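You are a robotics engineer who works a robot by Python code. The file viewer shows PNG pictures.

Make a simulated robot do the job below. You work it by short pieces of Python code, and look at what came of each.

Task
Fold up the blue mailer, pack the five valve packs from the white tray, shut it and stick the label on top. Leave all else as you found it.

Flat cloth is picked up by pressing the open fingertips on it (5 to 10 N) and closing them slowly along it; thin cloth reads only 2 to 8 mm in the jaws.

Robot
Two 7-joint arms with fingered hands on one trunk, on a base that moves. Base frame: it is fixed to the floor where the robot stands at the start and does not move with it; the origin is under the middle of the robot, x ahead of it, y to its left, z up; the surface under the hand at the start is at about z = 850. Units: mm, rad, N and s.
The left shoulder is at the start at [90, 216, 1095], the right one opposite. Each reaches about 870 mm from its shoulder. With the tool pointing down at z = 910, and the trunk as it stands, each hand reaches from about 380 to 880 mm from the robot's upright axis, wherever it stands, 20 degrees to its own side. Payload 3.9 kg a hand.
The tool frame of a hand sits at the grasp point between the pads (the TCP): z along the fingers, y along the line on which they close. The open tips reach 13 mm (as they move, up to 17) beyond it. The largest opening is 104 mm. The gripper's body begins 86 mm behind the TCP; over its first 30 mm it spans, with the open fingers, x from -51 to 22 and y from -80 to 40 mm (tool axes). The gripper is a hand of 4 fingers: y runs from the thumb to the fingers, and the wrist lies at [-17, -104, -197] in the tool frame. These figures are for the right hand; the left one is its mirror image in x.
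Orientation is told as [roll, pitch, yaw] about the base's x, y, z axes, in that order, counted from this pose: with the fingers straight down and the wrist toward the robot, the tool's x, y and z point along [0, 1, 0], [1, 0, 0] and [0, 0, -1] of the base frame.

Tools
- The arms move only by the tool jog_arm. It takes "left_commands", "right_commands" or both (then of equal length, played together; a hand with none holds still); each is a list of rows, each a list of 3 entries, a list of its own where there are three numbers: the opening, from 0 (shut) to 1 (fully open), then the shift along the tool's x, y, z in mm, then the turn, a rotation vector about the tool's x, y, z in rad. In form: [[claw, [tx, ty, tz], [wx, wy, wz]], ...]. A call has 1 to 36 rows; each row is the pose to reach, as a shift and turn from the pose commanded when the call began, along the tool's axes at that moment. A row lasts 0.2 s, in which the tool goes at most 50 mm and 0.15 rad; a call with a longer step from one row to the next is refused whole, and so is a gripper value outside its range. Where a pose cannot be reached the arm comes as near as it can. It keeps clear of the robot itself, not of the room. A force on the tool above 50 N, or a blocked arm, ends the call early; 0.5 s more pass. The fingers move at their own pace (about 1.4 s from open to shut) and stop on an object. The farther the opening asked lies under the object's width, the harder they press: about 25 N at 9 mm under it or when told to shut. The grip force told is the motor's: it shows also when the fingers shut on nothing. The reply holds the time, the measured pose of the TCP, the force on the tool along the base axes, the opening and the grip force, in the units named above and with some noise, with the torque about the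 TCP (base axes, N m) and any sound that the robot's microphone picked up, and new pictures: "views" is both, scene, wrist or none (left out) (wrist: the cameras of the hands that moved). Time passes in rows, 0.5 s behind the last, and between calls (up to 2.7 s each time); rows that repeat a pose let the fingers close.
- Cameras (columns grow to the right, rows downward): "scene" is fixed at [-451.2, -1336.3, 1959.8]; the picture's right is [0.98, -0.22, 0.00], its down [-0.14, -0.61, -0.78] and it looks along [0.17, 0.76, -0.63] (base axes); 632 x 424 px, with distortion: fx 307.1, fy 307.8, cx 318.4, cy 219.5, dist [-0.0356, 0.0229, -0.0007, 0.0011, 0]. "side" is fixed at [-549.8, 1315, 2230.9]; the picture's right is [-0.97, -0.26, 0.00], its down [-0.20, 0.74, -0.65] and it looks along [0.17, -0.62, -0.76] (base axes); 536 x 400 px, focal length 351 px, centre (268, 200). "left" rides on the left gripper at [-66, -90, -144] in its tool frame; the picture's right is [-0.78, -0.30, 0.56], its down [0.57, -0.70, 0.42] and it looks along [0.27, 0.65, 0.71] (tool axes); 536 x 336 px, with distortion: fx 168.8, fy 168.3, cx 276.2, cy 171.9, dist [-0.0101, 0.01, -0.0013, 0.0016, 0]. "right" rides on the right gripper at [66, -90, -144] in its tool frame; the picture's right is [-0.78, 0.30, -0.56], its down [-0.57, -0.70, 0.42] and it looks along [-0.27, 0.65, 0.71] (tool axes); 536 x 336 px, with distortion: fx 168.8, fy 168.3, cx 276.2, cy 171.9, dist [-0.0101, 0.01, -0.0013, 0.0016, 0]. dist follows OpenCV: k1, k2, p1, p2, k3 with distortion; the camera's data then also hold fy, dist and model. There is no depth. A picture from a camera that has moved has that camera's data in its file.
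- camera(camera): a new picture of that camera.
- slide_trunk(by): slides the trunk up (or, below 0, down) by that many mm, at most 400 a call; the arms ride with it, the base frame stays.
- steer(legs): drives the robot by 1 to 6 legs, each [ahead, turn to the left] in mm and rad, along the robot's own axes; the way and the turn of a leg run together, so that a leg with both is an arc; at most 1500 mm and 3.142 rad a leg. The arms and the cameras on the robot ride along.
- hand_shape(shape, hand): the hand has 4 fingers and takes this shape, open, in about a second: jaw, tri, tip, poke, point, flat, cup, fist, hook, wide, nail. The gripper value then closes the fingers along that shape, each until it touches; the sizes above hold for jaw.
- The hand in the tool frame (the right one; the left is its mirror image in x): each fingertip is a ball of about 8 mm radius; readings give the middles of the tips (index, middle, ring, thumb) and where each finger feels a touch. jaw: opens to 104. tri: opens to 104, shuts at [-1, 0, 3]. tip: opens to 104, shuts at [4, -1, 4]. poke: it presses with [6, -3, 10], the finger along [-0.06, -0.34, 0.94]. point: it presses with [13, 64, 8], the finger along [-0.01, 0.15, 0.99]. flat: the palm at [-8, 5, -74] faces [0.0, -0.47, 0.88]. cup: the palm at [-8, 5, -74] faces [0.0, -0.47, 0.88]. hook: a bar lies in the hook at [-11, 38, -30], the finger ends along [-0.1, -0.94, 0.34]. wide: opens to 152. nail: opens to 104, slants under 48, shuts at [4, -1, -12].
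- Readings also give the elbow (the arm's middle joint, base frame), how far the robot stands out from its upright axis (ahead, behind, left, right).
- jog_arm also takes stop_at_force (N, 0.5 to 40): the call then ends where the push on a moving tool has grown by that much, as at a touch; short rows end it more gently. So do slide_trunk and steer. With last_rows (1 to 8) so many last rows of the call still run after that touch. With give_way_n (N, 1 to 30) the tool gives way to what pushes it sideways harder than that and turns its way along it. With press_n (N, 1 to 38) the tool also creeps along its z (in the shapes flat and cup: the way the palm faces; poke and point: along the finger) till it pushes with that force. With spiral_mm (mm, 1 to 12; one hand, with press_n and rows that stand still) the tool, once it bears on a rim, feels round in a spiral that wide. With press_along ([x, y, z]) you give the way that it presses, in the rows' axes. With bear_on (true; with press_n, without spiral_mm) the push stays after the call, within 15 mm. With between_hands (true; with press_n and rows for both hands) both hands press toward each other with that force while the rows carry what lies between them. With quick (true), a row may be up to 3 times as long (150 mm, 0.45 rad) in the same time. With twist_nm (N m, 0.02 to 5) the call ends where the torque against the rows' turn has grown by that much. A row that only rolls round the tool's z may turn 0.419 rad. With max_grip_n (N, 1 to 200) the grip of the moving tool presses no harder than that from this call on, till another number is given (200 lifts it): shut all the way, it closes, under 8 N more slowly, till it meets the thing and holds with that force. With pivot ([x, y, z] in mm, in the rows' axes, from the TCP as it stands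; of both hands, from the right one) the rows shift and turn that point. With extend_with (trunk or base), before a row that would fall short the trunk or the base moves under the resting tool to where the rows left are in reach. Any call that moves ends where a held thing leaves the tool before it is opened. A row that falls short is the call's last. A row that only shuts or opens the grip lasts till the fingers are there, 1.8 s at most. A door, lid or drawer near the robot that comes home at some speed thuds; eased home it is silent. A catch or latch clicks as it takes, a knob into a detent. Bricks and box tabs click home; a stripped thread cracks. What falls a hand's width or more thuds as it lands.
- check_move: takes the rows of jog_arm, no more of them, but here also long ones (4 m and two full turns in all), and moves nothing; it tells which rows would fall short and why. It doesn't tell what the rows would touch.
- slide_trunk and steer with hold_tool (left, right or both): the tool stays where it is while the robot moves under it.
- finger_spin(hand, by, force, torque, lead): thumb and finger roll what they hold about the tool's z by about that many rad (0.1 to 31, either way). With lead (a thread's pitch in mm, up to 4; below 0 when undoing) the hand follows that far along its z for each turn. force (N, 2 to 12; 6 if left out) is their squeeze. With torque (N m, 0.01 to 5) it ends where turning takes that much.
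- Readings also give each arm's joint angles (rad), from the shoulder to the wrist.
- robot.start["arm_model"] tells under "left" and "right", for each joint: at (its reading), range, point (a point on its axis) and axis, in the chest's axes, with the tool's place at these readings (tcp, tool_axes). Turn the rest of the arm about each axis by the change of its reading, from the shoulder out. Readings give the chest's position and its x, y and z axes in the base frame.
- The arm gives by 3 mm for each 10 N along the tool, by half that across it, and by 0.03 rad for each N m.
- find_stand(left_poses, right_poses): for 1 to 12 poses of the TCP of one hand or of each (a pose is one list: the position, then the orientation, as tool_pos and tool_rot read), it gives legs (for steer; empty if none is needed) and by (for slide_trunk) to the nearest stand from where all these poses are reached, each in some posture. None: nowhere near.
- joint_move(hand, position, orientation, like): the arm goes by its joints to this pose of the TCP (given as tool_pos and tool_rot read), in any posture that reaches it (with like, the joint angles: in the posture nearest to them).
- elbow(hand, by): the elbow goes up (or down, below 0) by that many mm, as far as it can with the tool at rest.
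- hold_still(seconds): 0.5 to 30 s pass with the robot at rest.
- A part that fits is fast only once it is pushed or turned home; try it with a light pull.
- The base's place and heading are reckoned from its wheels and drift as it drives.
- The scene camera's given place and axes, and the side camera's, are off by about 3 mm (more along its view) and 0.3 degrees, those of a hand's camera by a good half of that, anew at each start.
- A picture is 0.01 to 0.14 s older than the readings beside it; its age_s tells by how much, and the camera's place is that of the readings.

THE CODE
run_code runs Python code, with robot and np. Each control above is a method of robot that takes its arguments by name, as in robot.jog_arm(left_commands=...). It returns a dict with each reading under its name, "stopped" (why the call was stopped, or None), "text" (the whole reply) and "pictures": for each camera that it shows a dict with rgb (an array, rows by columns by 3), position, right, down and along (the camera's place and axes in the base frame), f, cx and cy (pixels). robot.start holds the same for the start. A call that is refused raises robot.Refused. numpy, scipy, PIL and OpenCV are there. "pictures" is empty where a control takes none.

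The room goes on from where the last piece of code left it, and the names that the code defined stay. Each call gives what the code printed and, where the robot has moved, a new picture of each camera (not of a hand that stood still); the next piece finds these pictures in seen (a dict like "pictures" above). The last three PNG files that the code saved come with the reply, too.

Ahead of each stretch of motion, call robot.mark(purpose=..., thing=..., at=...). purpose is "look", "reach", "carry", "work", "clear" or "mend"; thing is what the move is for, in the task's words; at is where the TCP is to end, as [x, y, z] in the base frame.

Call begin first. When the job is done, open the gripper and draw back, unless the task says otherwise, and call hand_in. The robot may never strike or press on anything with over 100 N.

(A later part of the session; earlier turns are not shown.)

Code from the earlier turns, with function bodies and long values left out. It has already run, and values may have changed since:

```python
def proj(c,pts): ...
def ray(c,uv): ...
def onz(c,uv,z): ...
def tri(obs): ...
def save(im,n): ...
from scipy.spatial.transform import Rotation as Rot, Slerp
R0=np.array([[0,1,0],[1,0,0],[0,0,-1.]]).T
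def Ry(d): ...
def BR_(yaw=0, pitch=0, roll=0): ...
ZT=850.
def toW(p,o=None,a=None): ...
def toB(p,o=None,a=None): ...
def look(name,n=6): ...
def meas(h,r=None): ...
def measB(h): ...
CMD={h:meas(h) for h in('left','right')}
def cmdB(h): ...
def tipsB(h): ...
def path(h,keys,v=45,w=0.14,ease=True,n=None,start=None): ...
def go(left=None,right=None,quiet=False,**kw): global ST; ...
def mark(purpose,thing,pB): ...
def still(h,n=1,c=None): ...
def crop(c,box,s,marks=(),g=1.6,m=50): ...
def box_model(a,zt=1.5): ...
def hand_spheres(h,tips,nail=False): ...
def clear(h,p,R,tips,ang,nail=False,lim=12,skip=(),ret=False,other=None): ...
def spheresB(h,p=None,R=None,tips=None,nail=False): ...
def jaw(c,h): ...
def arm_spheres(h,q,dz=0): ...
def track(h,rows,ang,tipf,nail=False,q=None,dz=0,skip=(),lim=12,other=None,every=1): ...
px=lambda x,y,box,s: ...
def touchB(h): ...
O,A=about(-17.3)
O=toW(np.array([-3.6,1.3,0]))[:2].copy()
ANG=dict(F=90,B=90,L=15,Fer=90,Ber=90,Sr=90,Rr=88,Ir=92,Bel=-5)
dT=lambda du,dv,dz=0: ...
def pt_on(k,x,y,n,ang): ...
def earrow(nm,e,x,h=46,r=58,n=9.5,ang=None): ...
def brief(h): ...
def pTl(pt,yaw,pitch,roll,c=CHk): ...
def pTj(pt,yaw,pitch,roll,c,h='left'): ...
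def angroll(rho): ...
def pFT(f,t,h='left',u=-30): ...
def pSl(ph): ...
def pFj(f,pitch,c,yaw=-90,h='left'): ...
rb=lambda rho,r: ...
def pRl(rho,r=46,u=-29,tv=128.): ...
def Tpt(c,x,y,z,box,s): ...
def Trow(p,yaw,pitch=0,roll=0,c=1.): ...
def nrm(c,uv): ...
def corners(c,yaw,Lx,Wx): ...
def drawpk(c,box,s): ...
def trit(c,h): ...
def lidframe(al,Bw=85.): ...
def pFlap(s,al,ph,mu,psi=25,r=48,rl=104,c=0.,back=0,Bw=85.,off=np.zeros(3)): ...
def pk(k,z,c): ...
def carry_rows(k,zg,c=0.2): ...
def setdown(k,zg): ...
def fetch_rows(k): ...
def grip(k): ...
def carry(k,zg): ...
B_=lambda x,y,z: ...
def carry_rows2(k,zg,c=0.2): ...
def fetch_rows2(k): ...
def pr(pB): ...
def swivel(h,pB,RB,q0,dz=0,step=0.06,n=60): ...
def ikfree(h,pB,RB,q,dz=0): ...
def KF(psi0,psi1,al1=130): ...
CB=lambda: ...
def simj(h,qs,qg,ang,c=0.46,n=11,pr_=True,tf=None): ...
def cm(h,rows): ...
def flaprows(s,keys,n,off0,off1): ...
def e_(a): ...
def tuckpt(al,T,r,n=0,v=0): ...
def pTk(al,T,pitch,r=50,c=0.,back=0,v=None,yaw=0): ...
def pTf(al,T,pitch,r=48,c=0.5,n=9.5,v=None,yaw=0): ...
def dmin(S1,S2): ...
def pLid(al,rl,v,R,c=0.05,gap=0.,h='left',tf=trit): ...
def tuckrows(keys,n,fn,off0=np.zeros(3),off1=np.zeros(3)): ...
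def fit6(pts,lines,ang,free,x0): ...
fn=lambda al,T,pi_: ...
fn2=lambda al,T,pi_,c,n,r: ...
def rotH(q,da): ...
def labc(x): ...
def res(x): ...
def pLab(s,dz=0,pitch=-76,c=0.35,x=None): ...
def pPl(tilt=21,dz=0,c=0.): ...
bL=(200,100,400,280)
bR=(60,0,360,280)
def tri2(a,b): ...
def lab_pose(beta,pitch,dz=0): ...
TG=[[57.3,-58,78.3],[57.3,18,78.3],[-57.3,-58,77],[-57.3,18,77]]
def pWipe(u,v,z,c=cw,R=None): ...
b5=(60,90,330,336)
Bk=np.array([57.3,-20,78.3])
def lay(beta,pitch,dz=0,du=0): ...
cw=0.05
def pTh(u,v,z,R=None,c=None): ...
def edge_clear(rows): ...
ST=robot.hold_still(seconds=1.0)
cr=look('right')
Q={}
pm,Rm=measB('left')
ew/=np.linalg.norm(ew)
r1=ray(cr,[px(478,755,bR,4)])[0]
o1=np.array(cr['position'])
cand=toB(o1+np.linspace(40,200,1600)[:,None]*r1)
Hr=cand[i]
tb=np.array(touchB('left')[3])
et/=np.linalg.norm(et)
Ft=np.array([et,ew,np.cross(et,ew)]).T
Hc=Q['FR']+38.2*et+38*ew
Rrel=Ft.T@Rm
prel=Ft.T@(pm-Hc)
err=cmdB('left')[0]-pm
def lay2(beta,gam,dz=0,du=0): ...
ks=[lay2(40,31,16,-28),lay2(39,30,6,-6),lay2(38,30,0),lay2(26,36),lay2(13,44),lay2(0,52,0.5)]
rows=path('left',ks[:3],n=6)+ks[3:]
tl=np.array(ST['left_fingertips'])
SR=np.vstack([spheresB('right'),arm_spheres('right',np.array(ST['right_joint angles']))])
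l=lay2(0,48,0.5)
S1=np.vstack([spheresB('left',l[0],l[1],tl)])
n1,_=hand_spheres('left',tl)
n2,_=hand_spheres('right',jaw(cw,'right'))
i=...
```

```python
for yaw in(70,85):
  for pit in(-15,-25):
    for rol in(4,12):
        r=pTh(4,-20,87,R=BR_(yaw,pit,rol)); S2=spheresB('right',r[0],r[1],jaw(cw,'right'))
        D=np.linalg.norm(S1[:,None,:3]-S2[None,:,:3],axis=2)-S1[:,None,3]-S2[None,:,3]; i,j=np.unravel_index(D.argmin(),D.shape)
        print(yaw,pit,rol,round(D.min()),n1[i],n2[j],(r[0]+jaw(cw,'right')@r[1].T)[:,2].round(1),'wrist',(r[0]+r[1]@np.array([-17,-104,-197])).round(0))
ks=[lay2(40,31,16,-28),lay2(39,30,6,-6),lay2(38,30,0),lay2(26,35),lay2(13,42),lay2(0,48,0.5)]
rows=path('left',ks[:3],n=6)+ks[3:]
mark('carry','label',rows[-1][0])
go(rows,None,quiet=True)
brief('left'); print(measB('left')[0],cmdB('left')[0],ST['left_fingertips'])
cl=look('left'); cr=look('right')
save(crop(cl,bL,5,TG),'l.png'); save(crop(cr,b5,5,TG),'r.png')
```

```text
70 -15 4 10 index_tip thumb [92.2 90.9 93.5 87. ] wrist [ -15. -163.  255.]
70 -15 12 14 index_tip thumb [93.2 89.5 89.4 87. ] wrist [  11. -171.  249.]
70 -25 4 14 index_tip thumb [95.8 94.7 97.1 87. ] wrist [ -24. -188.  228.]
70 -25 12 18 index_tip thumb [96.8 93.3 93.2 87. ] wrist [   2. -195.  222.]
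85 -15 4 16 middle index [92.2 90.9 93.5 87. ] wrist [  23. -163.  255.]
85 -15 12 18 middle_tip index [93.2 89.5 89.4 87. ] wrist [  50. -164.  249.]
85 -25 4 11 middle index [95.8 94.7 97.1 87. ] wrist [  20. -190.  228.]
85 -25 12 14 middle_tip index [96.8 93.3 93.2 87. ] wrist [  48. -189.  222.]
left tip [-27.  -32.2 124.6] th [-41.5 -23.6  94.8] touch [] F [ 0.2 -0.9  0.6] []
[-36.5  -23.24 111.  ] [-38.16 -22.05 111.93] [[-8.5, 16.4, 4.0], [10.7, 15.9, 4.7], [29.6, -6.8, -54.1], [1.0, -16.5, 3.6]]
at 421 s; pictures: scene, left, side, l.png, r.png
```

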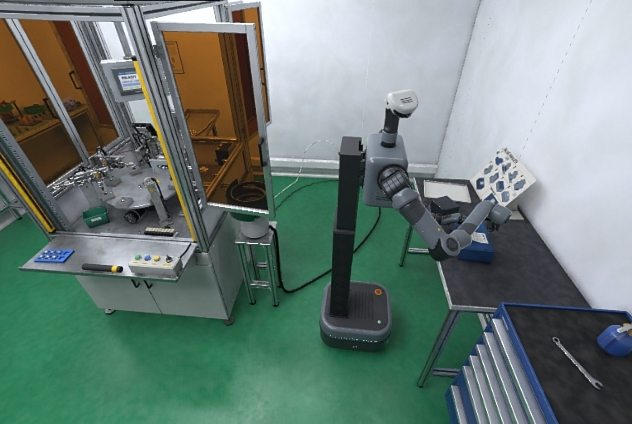

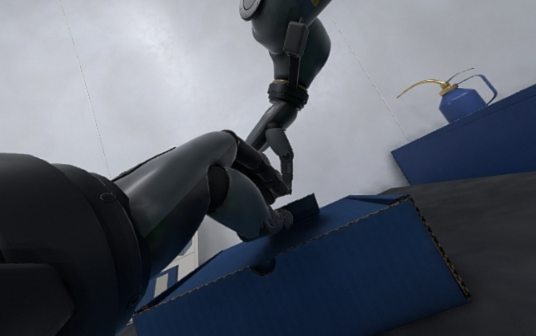

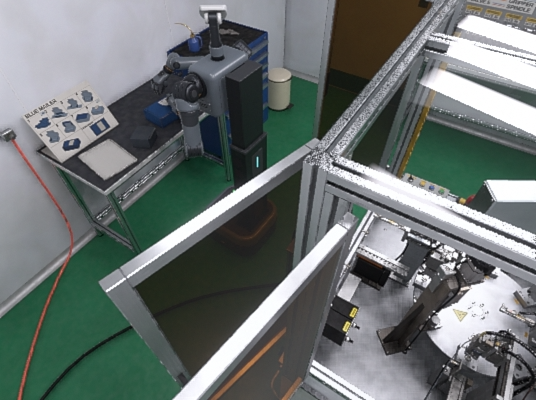

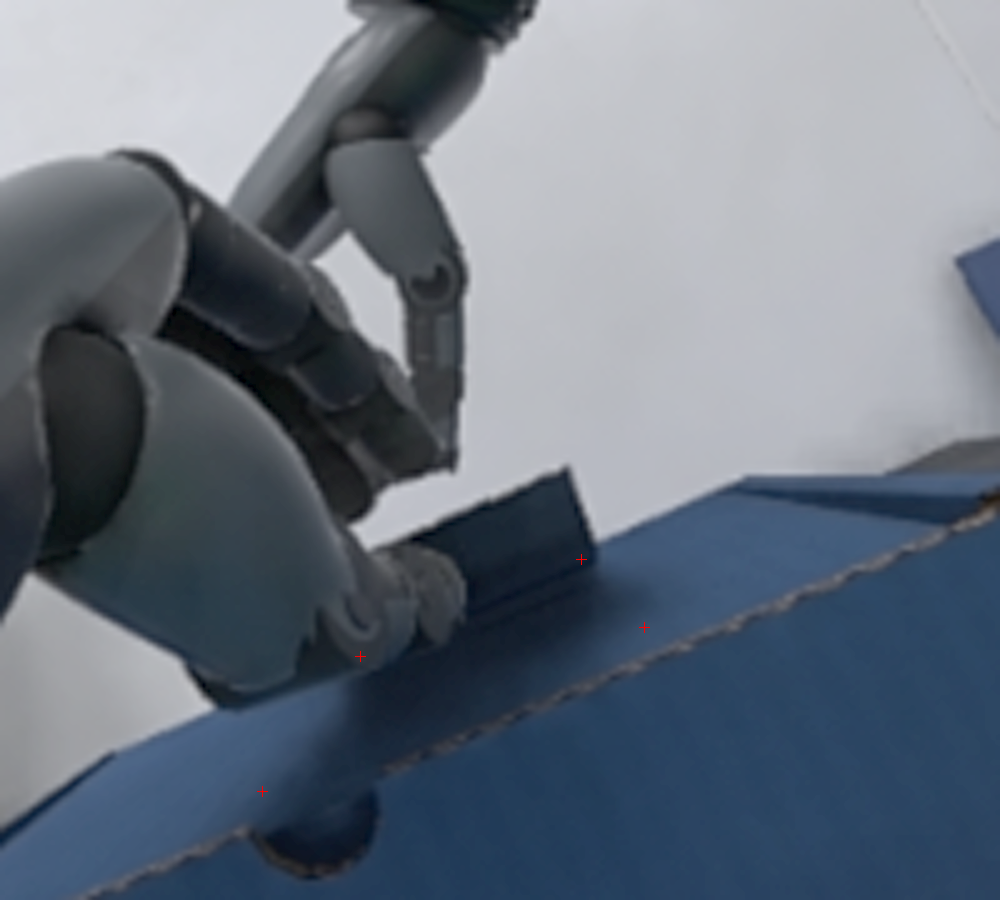

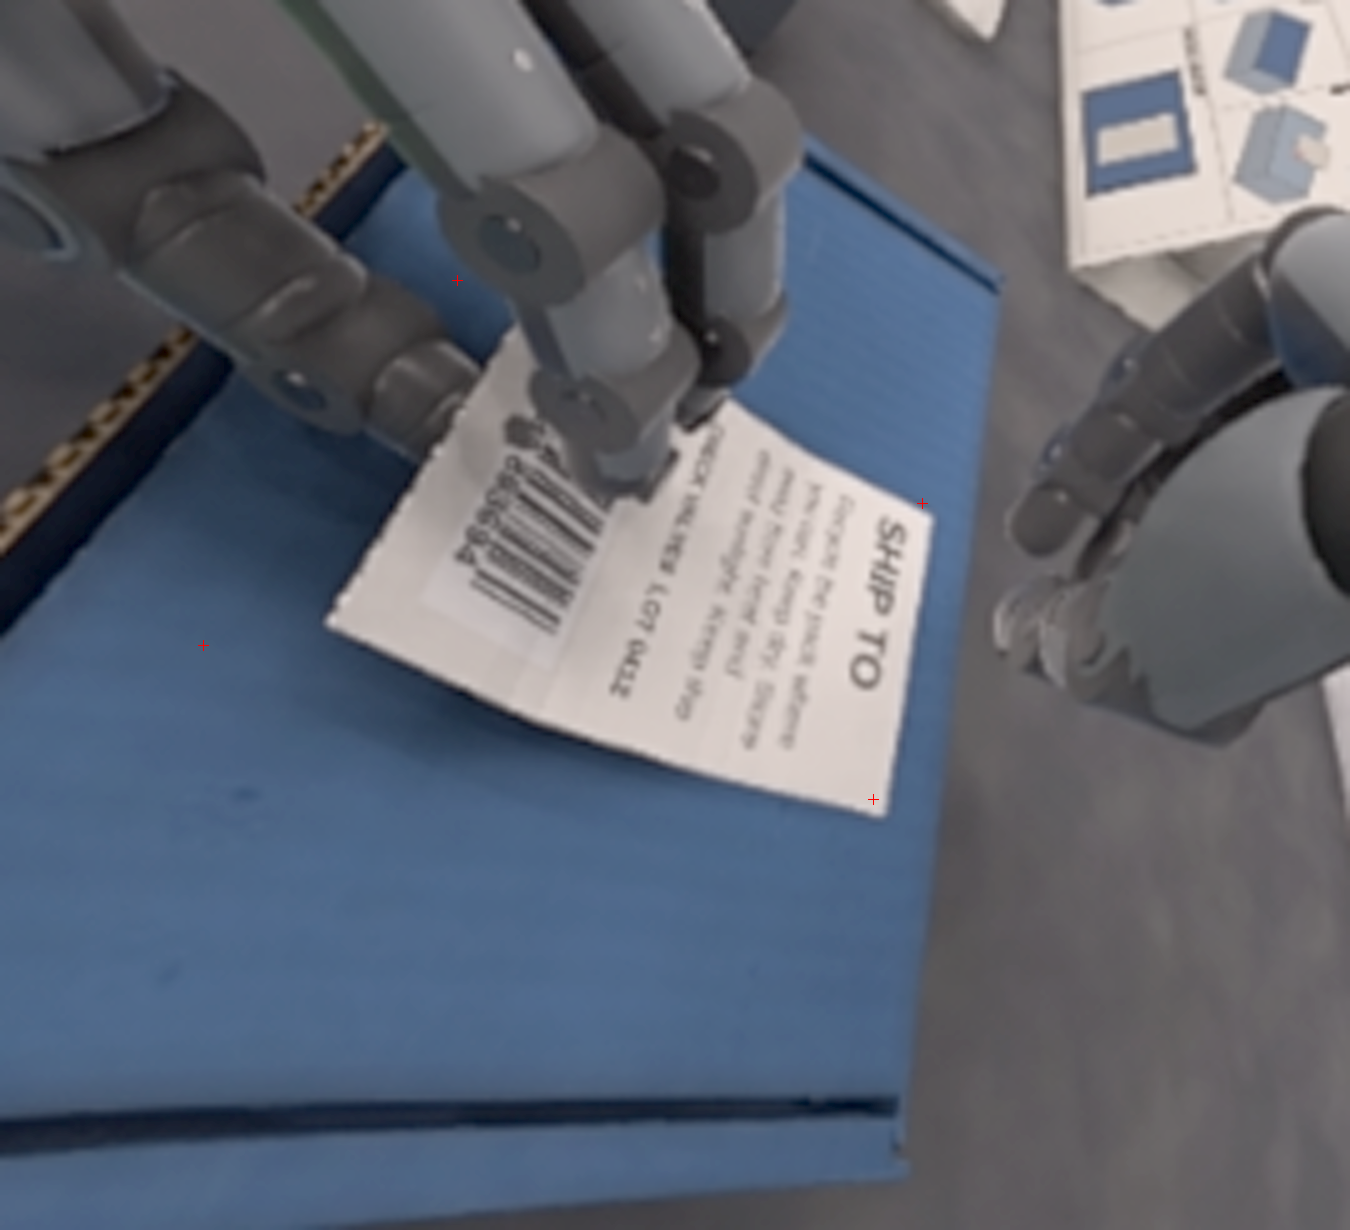

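```python
for nm,q in(('BR',(885,817)),('BL',(934,517)),('lidBR',(897,1100)),('lidBL',(997,293))): print(nm,toB(onz(cr,[px(*q,b5,5)],ZT+78.3))[0].round(1))
P_,e=tri([(cl,px(568,466,bL,5)),(cr,px(327,623,b5,5))]); print('FR',toB(P_).round(1),e)
RW=BR_(80,-17,9)
CMD['right']=meas('right')
a=pTh(6,-22,96); b=pTh(6,-22,87.5)
rows=path('right',[pTh(30,-26,112,R=BR_(79,-15,5)),a,b],v=25)
SL=np.vstack([spheresB('left'),arm_spheres('left',np.array(ST['left_joint angles']))])
print([round(dmin(SL,spheresB('right',r[0],r[1],jaw(cw,'right')))) for r in rows],cm('right',rows))
mark('work','label',b[0])
go(None,rows,quiet=True); brief('right')
go(None,still('right',5),quiet=True,press_n=15,bear_on=True)
for h in('left','right'): brief(h)
cl=look('left'); cr=look('right')
save(crop(cl,bL,5,TG),'l.png'); save(crop(cr,b5,5,TG),'r.png')
```

```text
BR [ 60.8 -60.9  78.3]
BL [61.8 15.7 78.3]
lidBR [  73.3 -109.2   78.3]
lidBL [ 73.7 112.4  78.3]
FR [-47.  -59.5 107.9] [array([ 0.5, -0.1]), array([ 0.5, -0.7])]
[59, 46, 31, 17, 18] every row is in reach
right tip [ 0.9  1.7 93.7] th [  4.6 -19.6  87.6] touch [None, None, None, [10.2, -19.3, 77.9]] F [-0.8 -0.7  0.6] []
left tip [-29.5 -33.3 124.8] th [-45.1 -25.3  96. ] touch [] F [ 0.1 -0.5 -0.3] []
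right tip [ 1.9  2.4 91.3] th [  6.9 -17.   85.7] touch [None, None, None, [10.9, -17.1, 75.8]] F [-0.1 -5.2 16.8] []
at 424 s; pictures: scene, right, side, l.png, r.png
```

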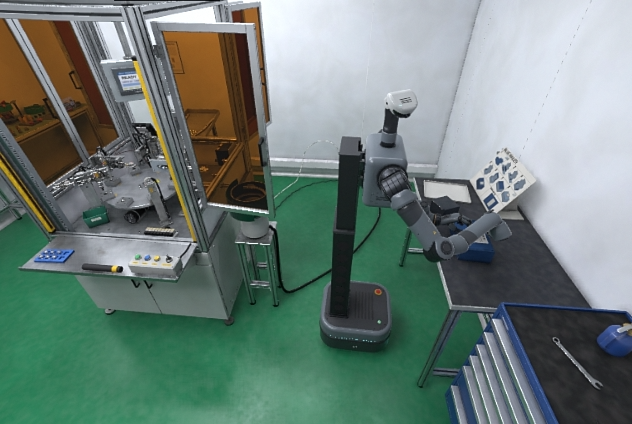

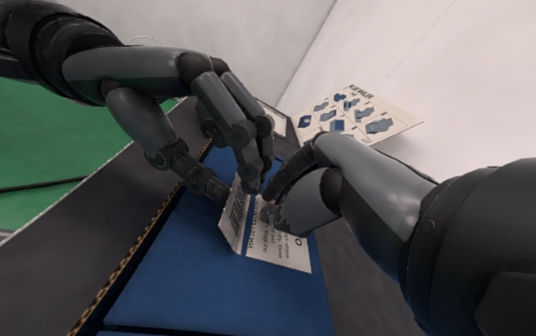

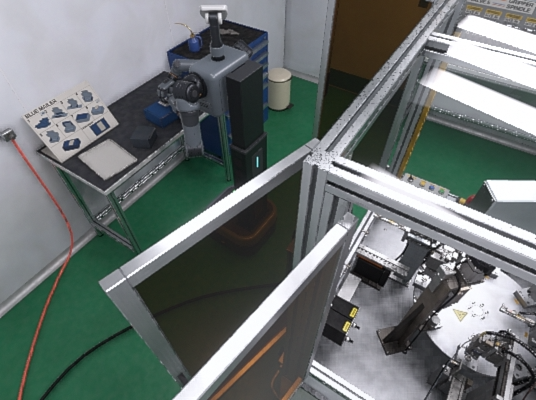

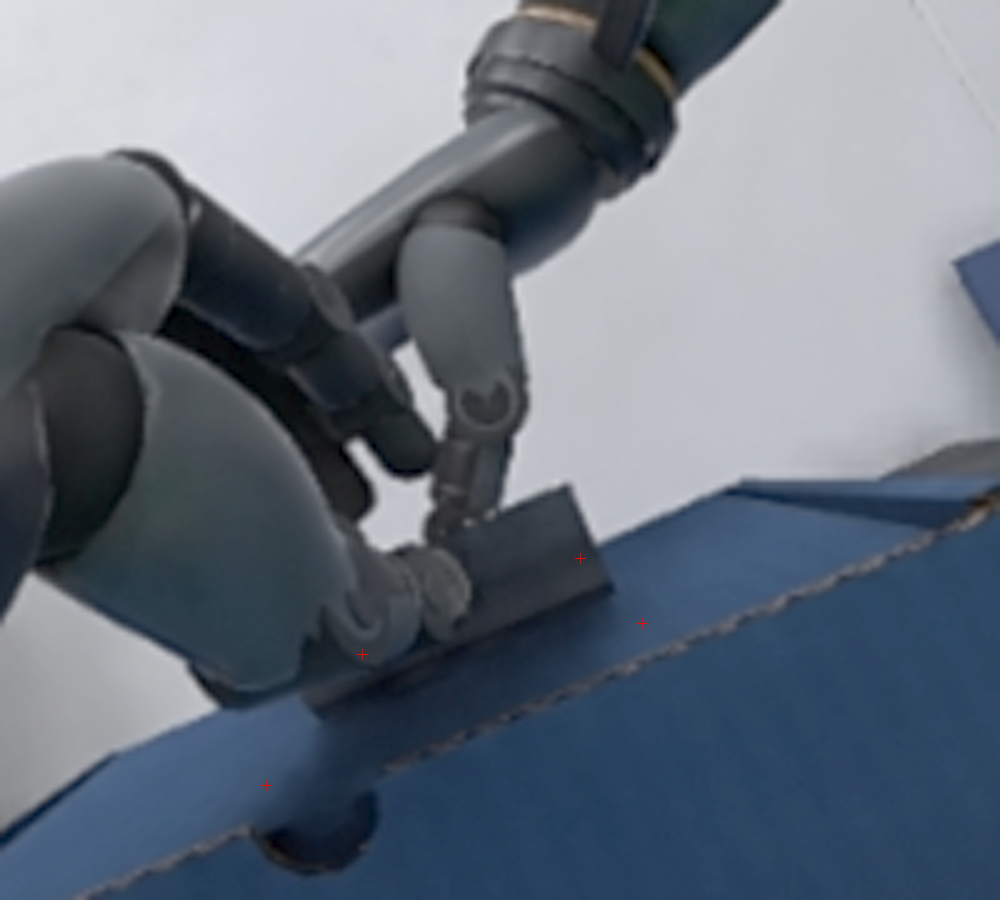

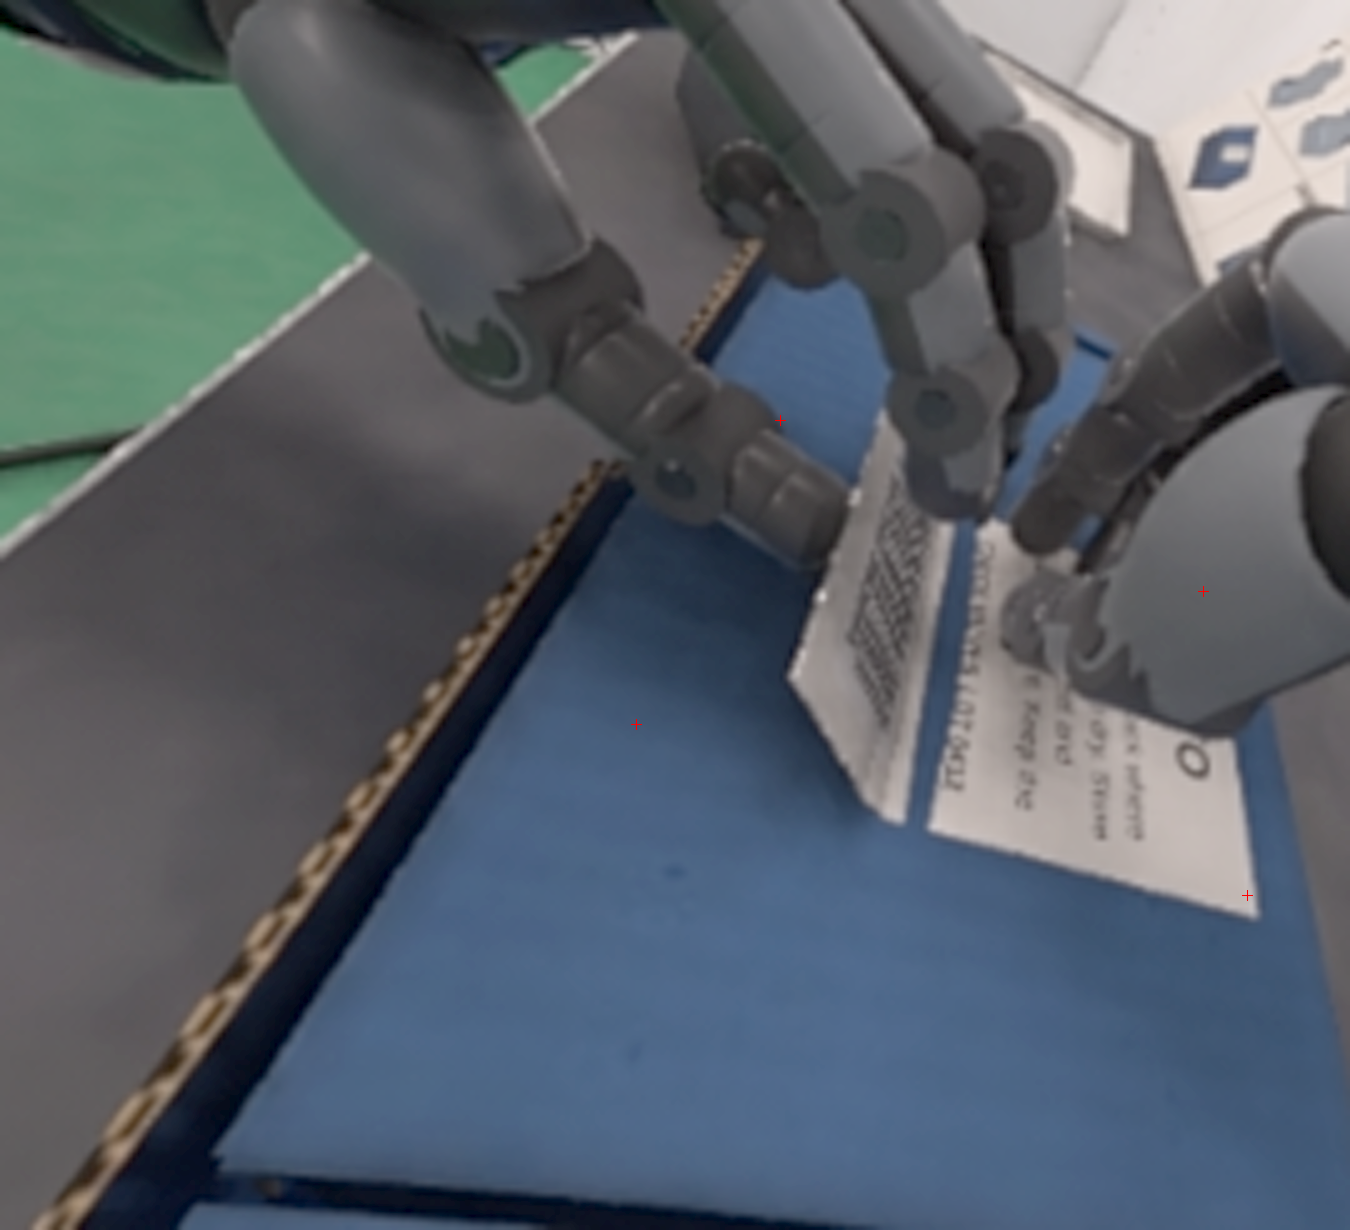

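```python
pl,Rl_=cmdB('left')
mark('clear','label',pl+[-26,6,12])
go([(pl+[-8,2,2],Rl_,0.15),(pl+[-17,4,6],Rl_,0.15),(pl+[-26,6,12],Rl_,0.15)],None,quiet=True,stop_at_force=2.5)
for h in('left','right'): brief(h)
cl=look('left'); cr=look('right')
save(crop(cl,(200,100,536,336),4,TG),'l.png'); save(crop(cr,b5,5,TG),'r.png')
```

```text
left tip [-54.2 -27.6 137. ] th [-69.8 -19.6 108.2] touch [] F [-0.7  0.6  0.6] []
right tip [ 1.8  4.6 91.8] th [  6.2 -17.6  85.2] touch [None, None, None, [10.5, -16.7, 75.1]] F [ 1.1 -1.4 15.2] []
at 426 s; pictures: scene, left, side, l.png, r.png
```

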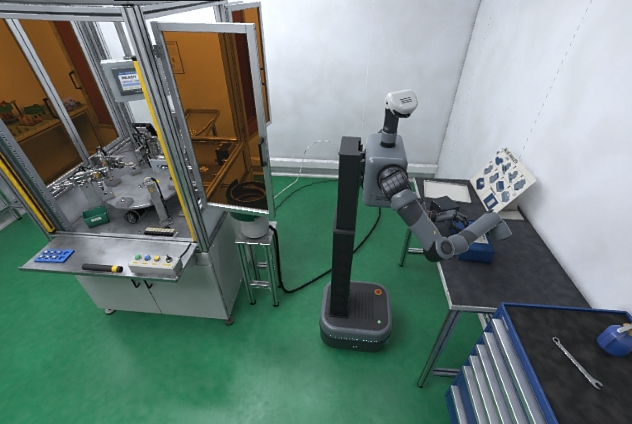

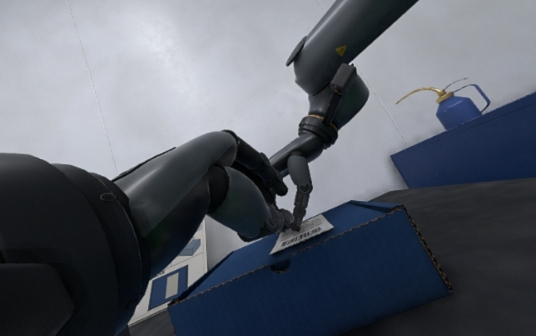

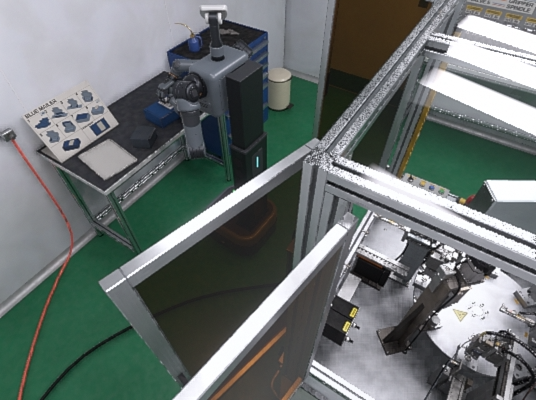

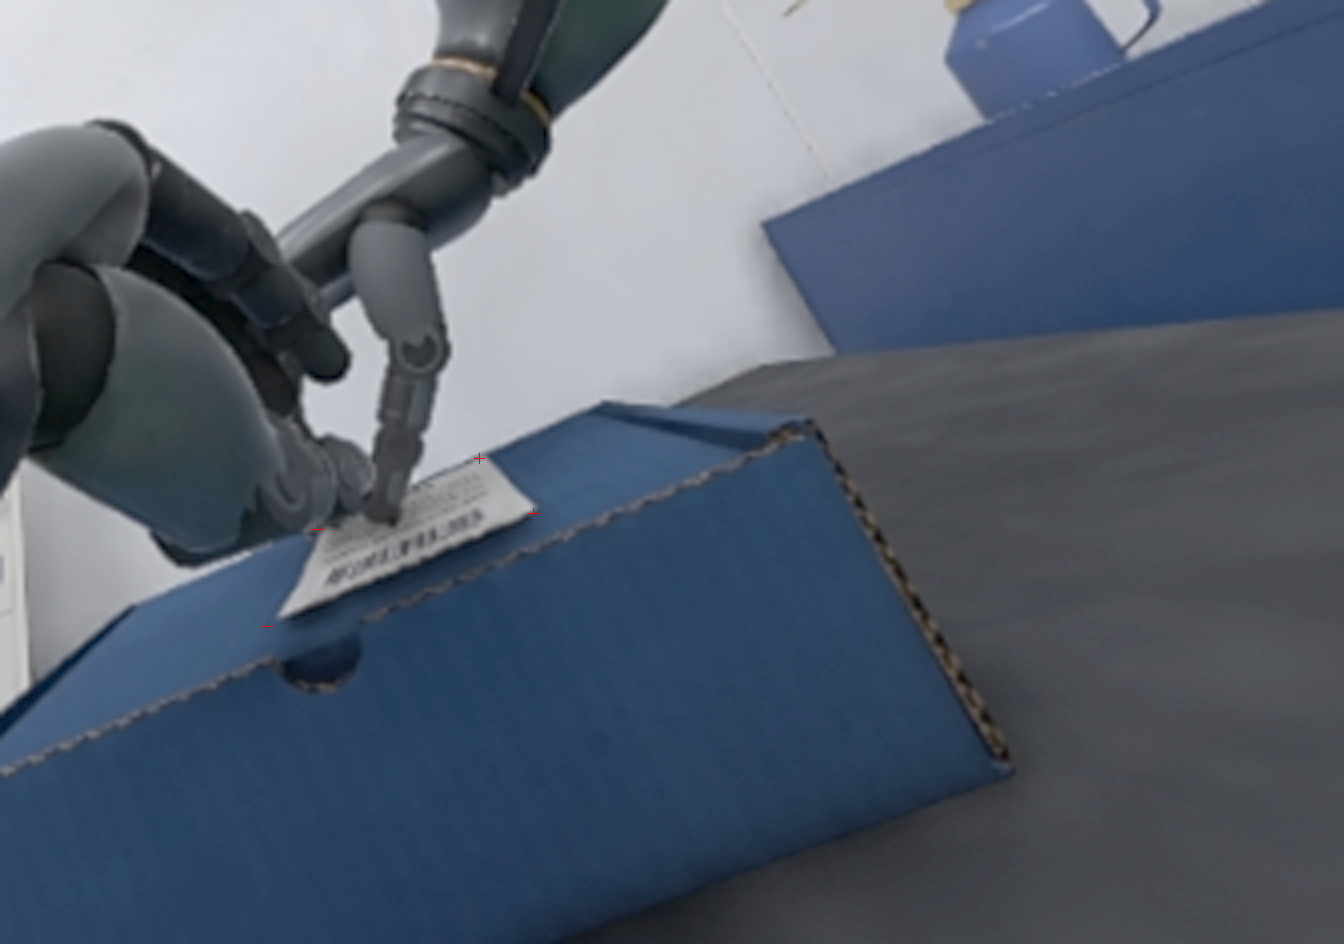

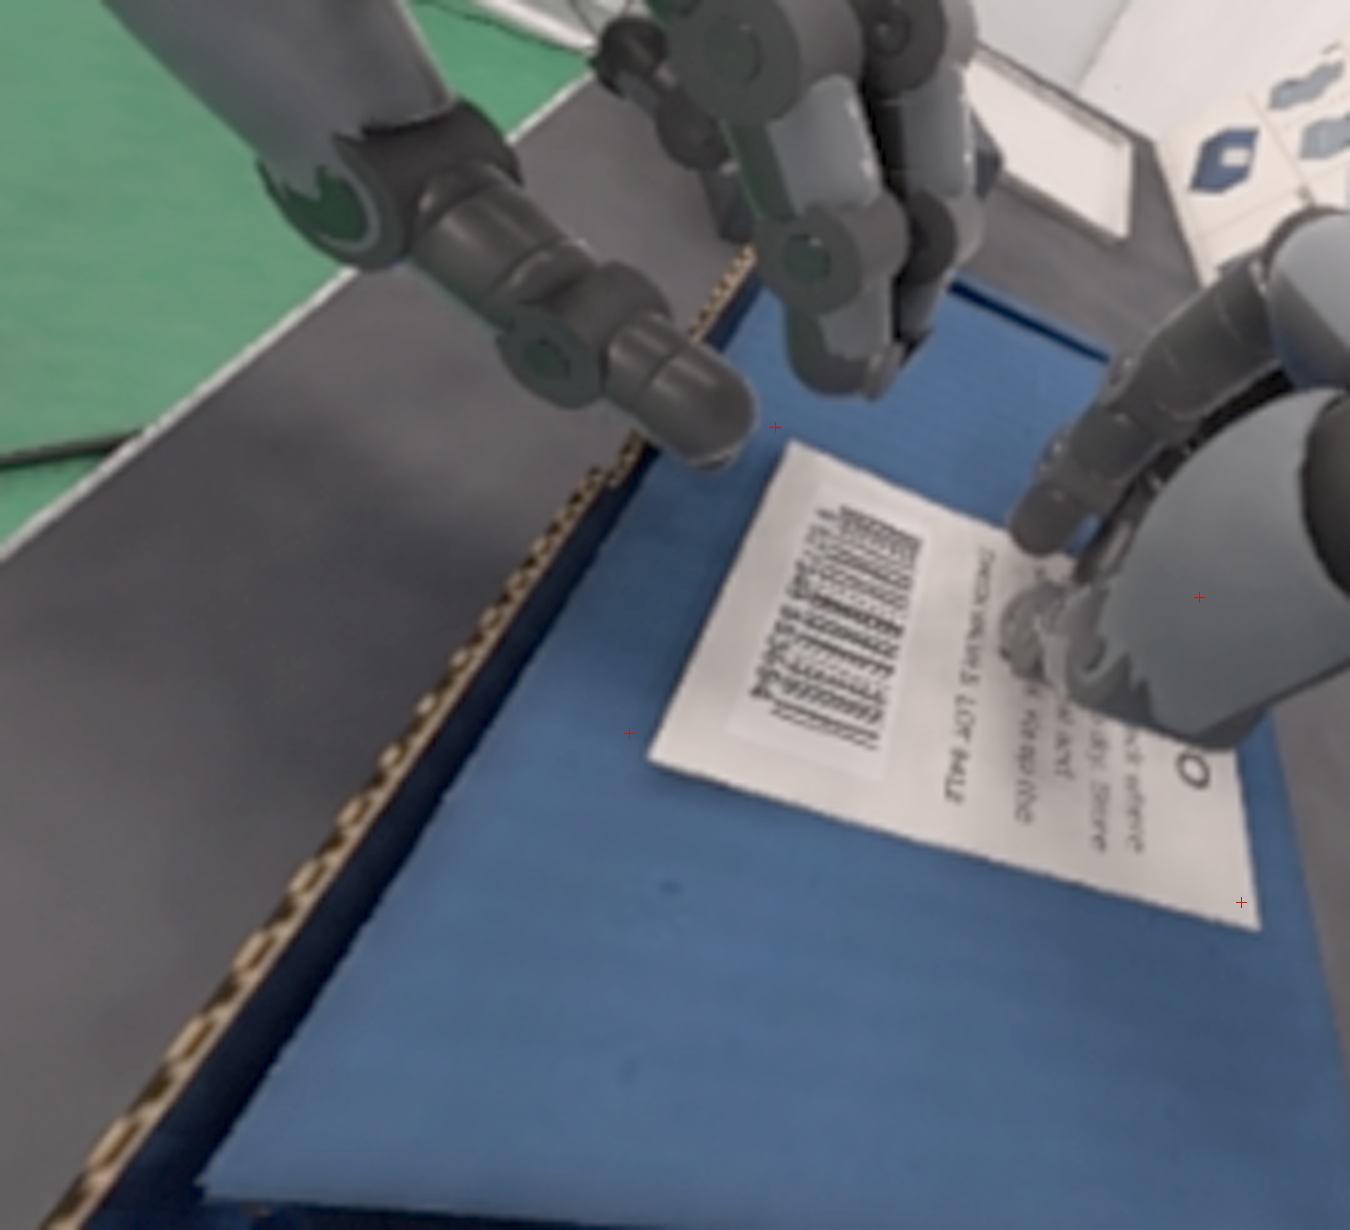

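```python
pl,Rl_=cmdB('left'); tl=np.array(ST['left_fingertips'])
RS=BR_(-45,-18,0); hold=(np.array([-35,78,85.5])-RS@tl[3],RS,0.15)
rowsH=path('left',[(np.array([-58,30,135.]),BR_(-28,-42,0),0.15),(hold[0]+[-2,-4,16],RS,0.15),hold],v=35)
SR=np.vstack([spheresB('right'),arm_spheres('right',np.array(ST['right_joint angles']))])
q=track('left',rowsH,ANG,lambda c,h:tl,other=SR,lim=25,every=2); print(cm('left',rowsH))
S1=np.vstack([spheresB('left',hold[0],hold[1],tl),arm_spheres('left',q)])
pr_,Rr_=measB('right'); tc=np.array(touchB('right')[3]); off=pr_-tc
for u,v in((-42,-23),(-42,3),(49,3),(49,-49),(-42,-49)):
    print(u,v,round(dmin(S1,spheresB('right',np.array([u,v,75])+off,Rr_))))
```

```text
Traceback (most recent call last):
  File "code71", line 12, in track
    S=arm_spheres(h,q,dz); P,_=box_model(an_); D={k:(poly_dist(S[:,:3],v)-1.5-S[:,3]).min() for k,v in P.items()}; D.update({k:(v-S[:,3]).min() for k,v in env_dist(S[:,:3]).items()})
                               ~~~~~~~~~^^^^^
  File "code43", line 4, in box_model
    P,T=_bm(a,zt)
        ~~~^^^^^^
  File "code14", line 20, in box_model
    v1=W2+SO; Tr=Ts@Th([0,s*v1,zt],[s,0,0],g('R'+n)); add('R'+n,Tr,[(-74.5,s*v1),(-74.5,s*(v1+RS)),(74.5,s*(v1+RS)),(74.5,s*v1)])
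                                                      ~~~^^^^^^^^^^^^^^^^^^^^^^^^^^^^^^^^^^^^^^^^^^^^^^^^^^^^^^^^^^^^^^^^^^^^^^^^
  File "code14", line 8, in add
    def add(n,Tm,poly): T[n]=Tm; q=np.array([[x,y,zt,1] for x,y in poly]); P[n]=(q@Tm.T)[:,:3]
                                   ~~~~~~~~^^^^^^^^^^^^^^^^^^^^^^^^^^^^^^
ValueError: setting an array element with a sequence. The requested array has an inhomogeneous shape after 2 dimensions. The detected shape was (4, 4) + inhomogeneous part.
at 426 s; pictures: none, as the robot has not moved
```

```python
import inspect
print(type(RS))
RS=7.
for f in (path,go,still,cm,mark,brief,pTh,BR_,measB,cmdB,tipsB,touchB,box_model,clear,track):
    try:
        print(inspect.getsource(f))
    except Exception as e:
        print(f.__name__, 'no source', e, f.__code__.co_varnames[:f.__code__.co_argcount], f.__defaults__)
brief('left'); brief('right')
```

```text
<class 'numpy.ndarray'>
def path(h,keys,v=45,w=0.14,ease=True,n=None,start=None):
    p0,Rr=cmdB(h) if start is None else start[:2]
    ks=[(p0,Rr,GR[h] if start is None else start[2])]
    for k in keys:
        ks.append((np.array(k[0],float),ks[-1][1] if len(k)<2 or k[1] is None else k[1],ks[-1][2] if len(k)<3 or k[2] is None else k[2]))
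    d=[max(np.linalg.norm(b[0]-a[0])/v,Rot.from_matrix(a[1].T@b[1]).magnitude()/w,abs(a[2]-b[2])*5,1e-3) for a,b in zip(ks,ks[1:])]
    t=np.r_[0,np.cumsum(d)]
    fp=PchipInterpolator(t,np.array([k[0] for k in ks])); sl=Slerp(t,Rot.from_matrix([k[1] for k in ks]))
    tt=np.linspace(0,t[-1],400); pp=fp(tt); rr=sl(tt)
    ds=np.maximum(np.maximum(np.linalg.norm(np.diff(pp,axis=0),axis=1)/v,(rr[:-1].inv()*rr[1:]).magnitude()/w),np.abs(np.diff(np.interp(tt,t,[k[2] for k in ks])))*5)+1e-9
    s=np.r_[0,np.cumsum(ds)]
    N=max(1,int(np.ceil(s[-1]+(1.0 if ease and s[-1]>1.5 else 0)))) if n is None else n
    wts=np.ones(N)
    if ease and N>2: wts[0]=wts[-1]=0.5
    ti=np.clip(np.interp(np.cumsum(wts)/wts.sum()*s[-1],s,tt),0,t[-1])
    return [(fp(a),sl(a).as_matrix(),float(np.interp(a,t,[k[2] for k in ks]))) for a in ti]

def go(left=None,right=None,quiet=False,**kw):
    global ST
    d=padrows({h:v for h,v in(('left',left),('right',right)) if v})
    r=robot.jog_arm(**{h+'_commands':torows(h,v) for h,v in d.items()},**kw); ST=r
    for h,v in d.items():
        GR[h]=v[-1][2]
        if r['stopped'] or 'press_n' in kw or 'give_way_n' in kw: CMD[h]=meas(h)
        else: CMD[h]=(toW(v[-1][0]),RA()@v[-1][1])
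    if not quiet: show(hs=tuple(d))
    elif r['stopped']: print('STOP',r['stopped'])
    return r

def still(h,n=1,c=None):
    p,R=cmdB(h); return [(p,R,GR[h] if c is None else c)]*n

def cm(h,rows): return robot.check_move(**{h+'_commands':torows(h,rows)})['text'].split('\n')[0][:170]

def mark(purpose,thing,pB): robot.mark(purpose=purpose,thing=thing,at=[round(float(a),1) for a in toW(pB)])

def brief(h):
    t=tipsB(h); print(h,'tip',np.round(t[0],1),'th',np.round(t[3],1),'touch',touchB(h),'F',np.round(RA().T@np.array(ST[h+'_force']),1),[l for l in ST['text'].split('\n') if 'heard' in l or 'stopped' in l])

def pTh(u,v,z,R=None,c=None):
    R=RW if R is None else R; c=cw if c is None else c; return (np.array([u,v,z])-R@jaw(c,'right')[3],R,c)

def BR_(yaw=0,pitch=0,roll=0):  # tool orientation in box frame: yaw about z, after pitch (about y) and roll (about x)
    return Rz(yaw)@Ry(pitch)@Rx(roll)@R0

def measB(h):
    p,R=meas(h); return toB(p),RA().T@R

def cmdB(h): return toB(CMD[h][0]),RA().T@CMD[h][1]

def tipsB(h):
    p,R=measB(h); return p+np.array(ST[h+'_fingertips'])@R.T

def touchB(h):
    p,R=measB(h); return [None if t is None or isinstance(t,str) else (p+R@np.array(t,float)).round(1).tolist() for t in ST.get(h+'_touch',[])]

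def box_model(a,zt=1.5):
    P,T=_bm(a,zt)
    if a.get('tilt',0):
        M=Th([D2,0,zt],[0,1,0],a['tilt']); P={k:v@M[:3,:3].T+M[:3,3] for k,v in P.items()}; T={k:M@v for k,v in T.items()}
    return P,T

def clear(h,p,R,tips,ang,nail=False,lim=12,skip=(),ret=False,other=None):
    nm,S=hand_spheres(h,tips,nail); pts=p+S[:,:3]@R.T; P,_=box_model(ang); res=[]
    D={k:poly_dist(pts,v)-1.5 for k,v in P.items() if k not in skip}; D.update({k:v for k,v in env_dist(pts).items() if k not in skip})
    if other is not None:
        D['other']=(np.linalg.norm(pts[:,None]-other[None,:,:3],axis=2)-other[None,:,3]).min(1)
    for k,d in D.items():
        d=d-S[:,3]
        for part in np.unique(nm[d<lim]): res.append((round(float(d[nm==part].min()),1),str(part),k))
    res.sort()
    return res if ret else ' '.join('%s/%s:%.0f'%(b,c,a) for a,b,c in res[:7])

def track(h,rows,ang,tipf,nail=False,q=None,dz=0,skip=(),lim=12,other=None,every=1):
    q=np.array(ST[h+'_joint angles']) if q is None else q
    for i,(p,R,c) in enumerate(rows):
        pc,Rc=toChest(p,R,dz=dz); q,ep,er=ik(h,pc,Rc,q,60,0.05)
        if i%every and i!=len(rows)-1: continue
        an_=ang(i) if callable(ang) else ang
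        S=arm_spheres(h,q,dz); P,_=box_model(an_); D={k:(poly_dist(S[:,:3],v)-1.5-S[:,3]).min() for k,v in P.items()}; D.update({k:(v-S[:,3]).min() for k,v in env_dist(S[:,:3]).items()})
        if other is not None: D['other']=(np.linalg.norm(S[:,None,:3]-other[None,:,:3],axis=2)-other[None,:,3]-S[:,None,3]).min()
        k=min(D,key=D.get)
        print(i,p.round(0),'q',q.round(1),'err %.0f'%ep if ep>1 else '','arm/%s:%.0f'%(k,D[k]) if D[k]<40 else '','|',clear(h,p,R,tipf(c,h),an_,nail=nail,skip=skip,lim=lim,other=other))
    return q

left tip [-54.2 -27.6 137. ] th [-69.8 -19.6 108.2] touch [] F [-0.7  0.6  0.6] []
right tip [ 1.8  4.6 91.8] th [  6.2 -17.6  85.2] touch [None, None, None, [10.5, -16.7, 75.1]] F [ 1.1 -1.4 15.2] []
at 426 s; pictures: none, as the robot has not moved
```

```python
cs=look('scene'); cd=look('side'); cl=look('left'); cr=look('right')
def bx(c,r=55):
    q=proj(c,toW([0,-20,78]))[0]; return (int(q[0]-r),int(q[1]-r*0.8),int(q[0]+r),int(q[1]+r*0.8))
a=crop(cs,bx(cs,45),8,TG); b=crop(cd,bx(cd,45),8,TG)
save(np.hstack([a[:560,:700],b[:560,:700]]),'a.png')
save(crop(cl,(0,0,536,336),2.4,TG),'b.png'); save(crop(cr,(0,0,536,336),2.4,TG),'c.png')
print(cw, cmdB('right'), cmdB('left'), O, A)
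```

```text
0.05 (array([  8.66, -10.37,  91.2 ]), array([[-0.98,  0.17, -0.09],
       [ 0.13,  0.94,  0.31],
       [ 0.14,  0.29, -0.95]])) (array([-64.16, -16.05, 123.93]), array([[ 0.24,  0.5 ,  0.83],
       [ 0.96,  0.01, -0.28],
       [-0.15,  0.86, -0.48]])) [ 572.83 -351.14] -0.3821997895902312
at 426 s; pictures: a.png, b.png, c.png
```

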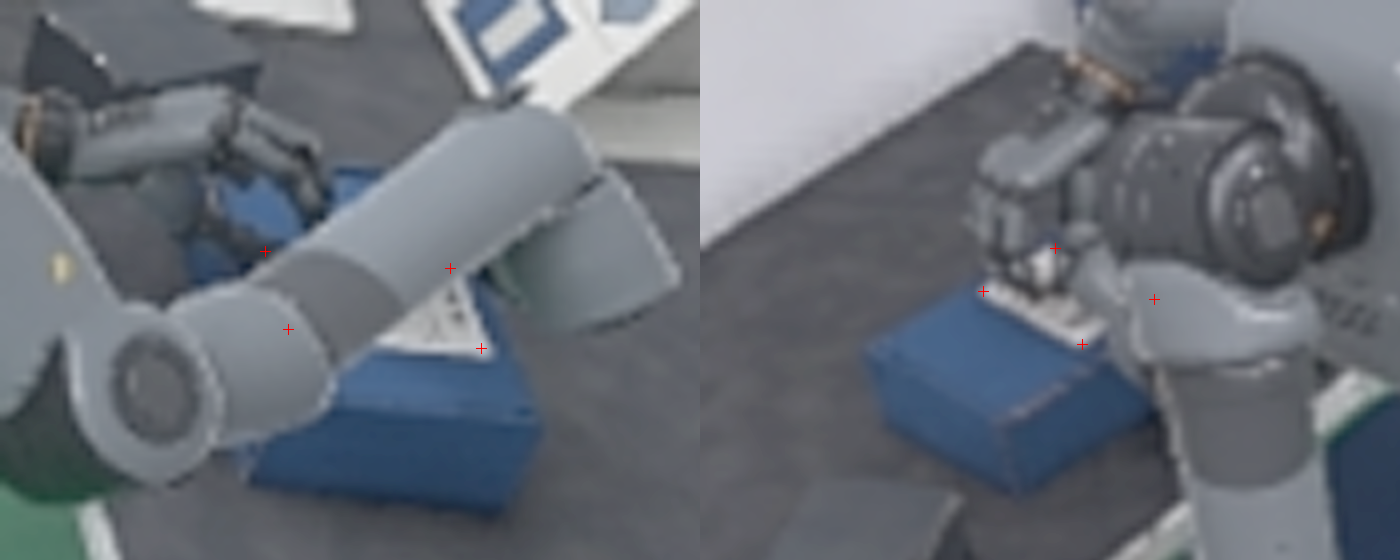

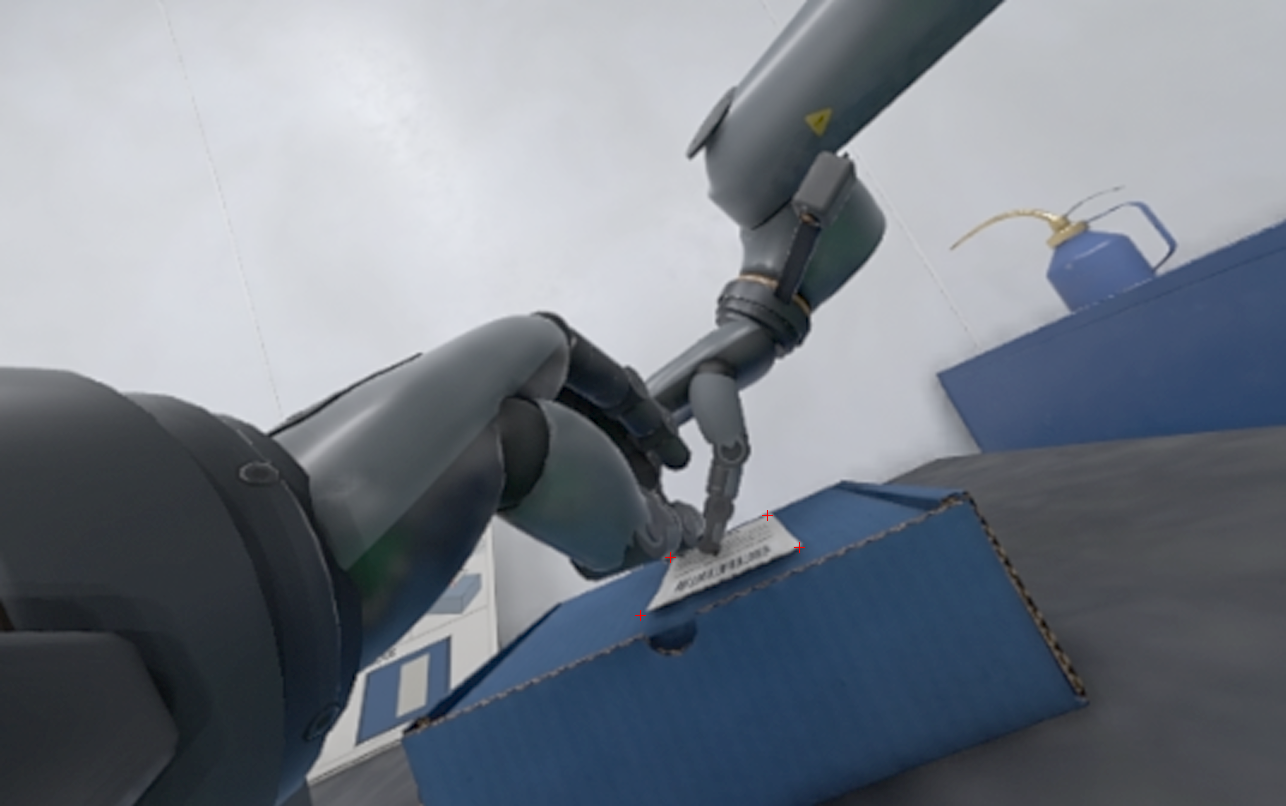

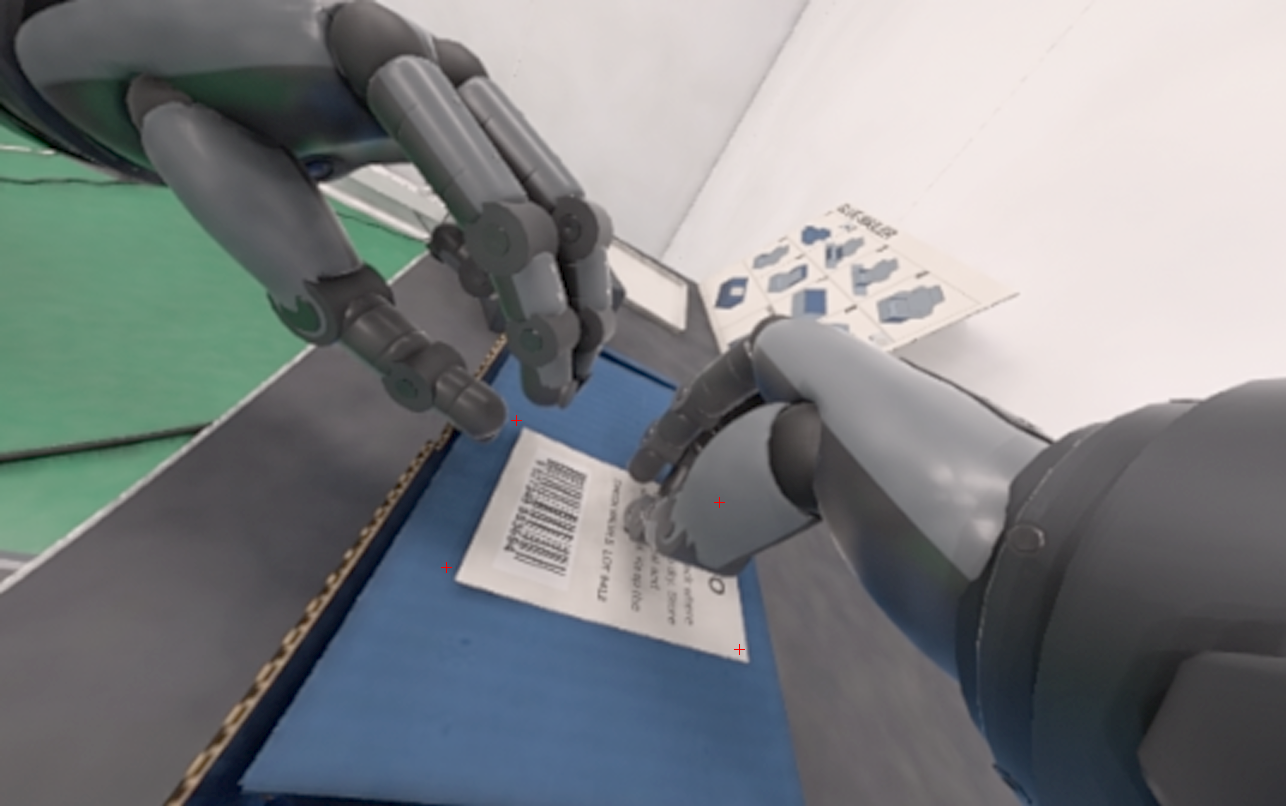

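```python
RSt=BR_(-45,-18,0); cL=0.15
def pThL(u,v,z,R=RSt,c=cL): return (np.array([u,v,z])-R@trit(c,'left')[3],R,c)
print(np.array(ST['left_fingertips']).round(1), np.round(trit(cL,'left'),1))
print('tips at goal',(pThL(-35,78,85)[0]+np.array(trit(cL,'left'))@RSt.T).round(1))
rowsL=path('left',[((-58,30,135),BR_(-30,-42,0),cL),pThL(-35,78,96)],v=35,w=0.13)
print(len(rowsL),cm('left',rowsL))
q=track('left',rowsL,ANG,trit,lim=15)
```

```text
[[ -8.5  16.4   4. ]
 [ 10.7  15.9   4.7]
 [ 29.6  -6.8 -54.1]
 [ -0.1 -16.2   2.4]] [[ -7.8  15.6   3.8]
 [ 11.   15.8   4. ]
 [ 30.   -8.  -54. ]
 [ -0.  -16.6   2.7]]
tips at goal [[-18.5  50.5  93.9]
 [ -5.1  63.7  93.8]
 [-20.4 105.8 141.6]
 [-35.   78.   85. ]]
9 every row is in reach
0 [-64. -10. 127.] q [-0.3  0.3 -0.7  2.1  1.7  0.3 -1.6]   | 
1 [-63.   3. 132.] q [-0.2  0.5 -0.6  2.2  2.2  0.4 -1.9]   | 
2 [-61.  14. 134.] q [-0.1  0.7 -0.6  2.2  2.5  0.4 -2. ]   | 
3 [-59.  25. 135.] q [ 0.1  0.9 -0.7  2.2  2.8  0.5 -2. ]   | 
4 [-56.  36. 134.] q [ 0.5  1.1 -1.   2.3  2.8  0.6 -1.8]   | 
5 [-50.  46. 129.] q [ 1.   1.2 -1.5  2.2  2.8  0.6 -1.4]   | 
6 [-41.  55. 121.] q [ 1.4  1.2 -1.9  2.2  2.8  0.6 -1.2]   | 
7 [-30.  63. 110.] q [ 1.6  1.1 -2.1  2.1  2.8  0.5 -1. ]   | 
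8 [-24.  67. 104.] q [ 1.7  1.  -2.1  2.   2.8  0.4 -1. ]   | thumb_tip/L:11
at 426 s; pictures: scene, side
```

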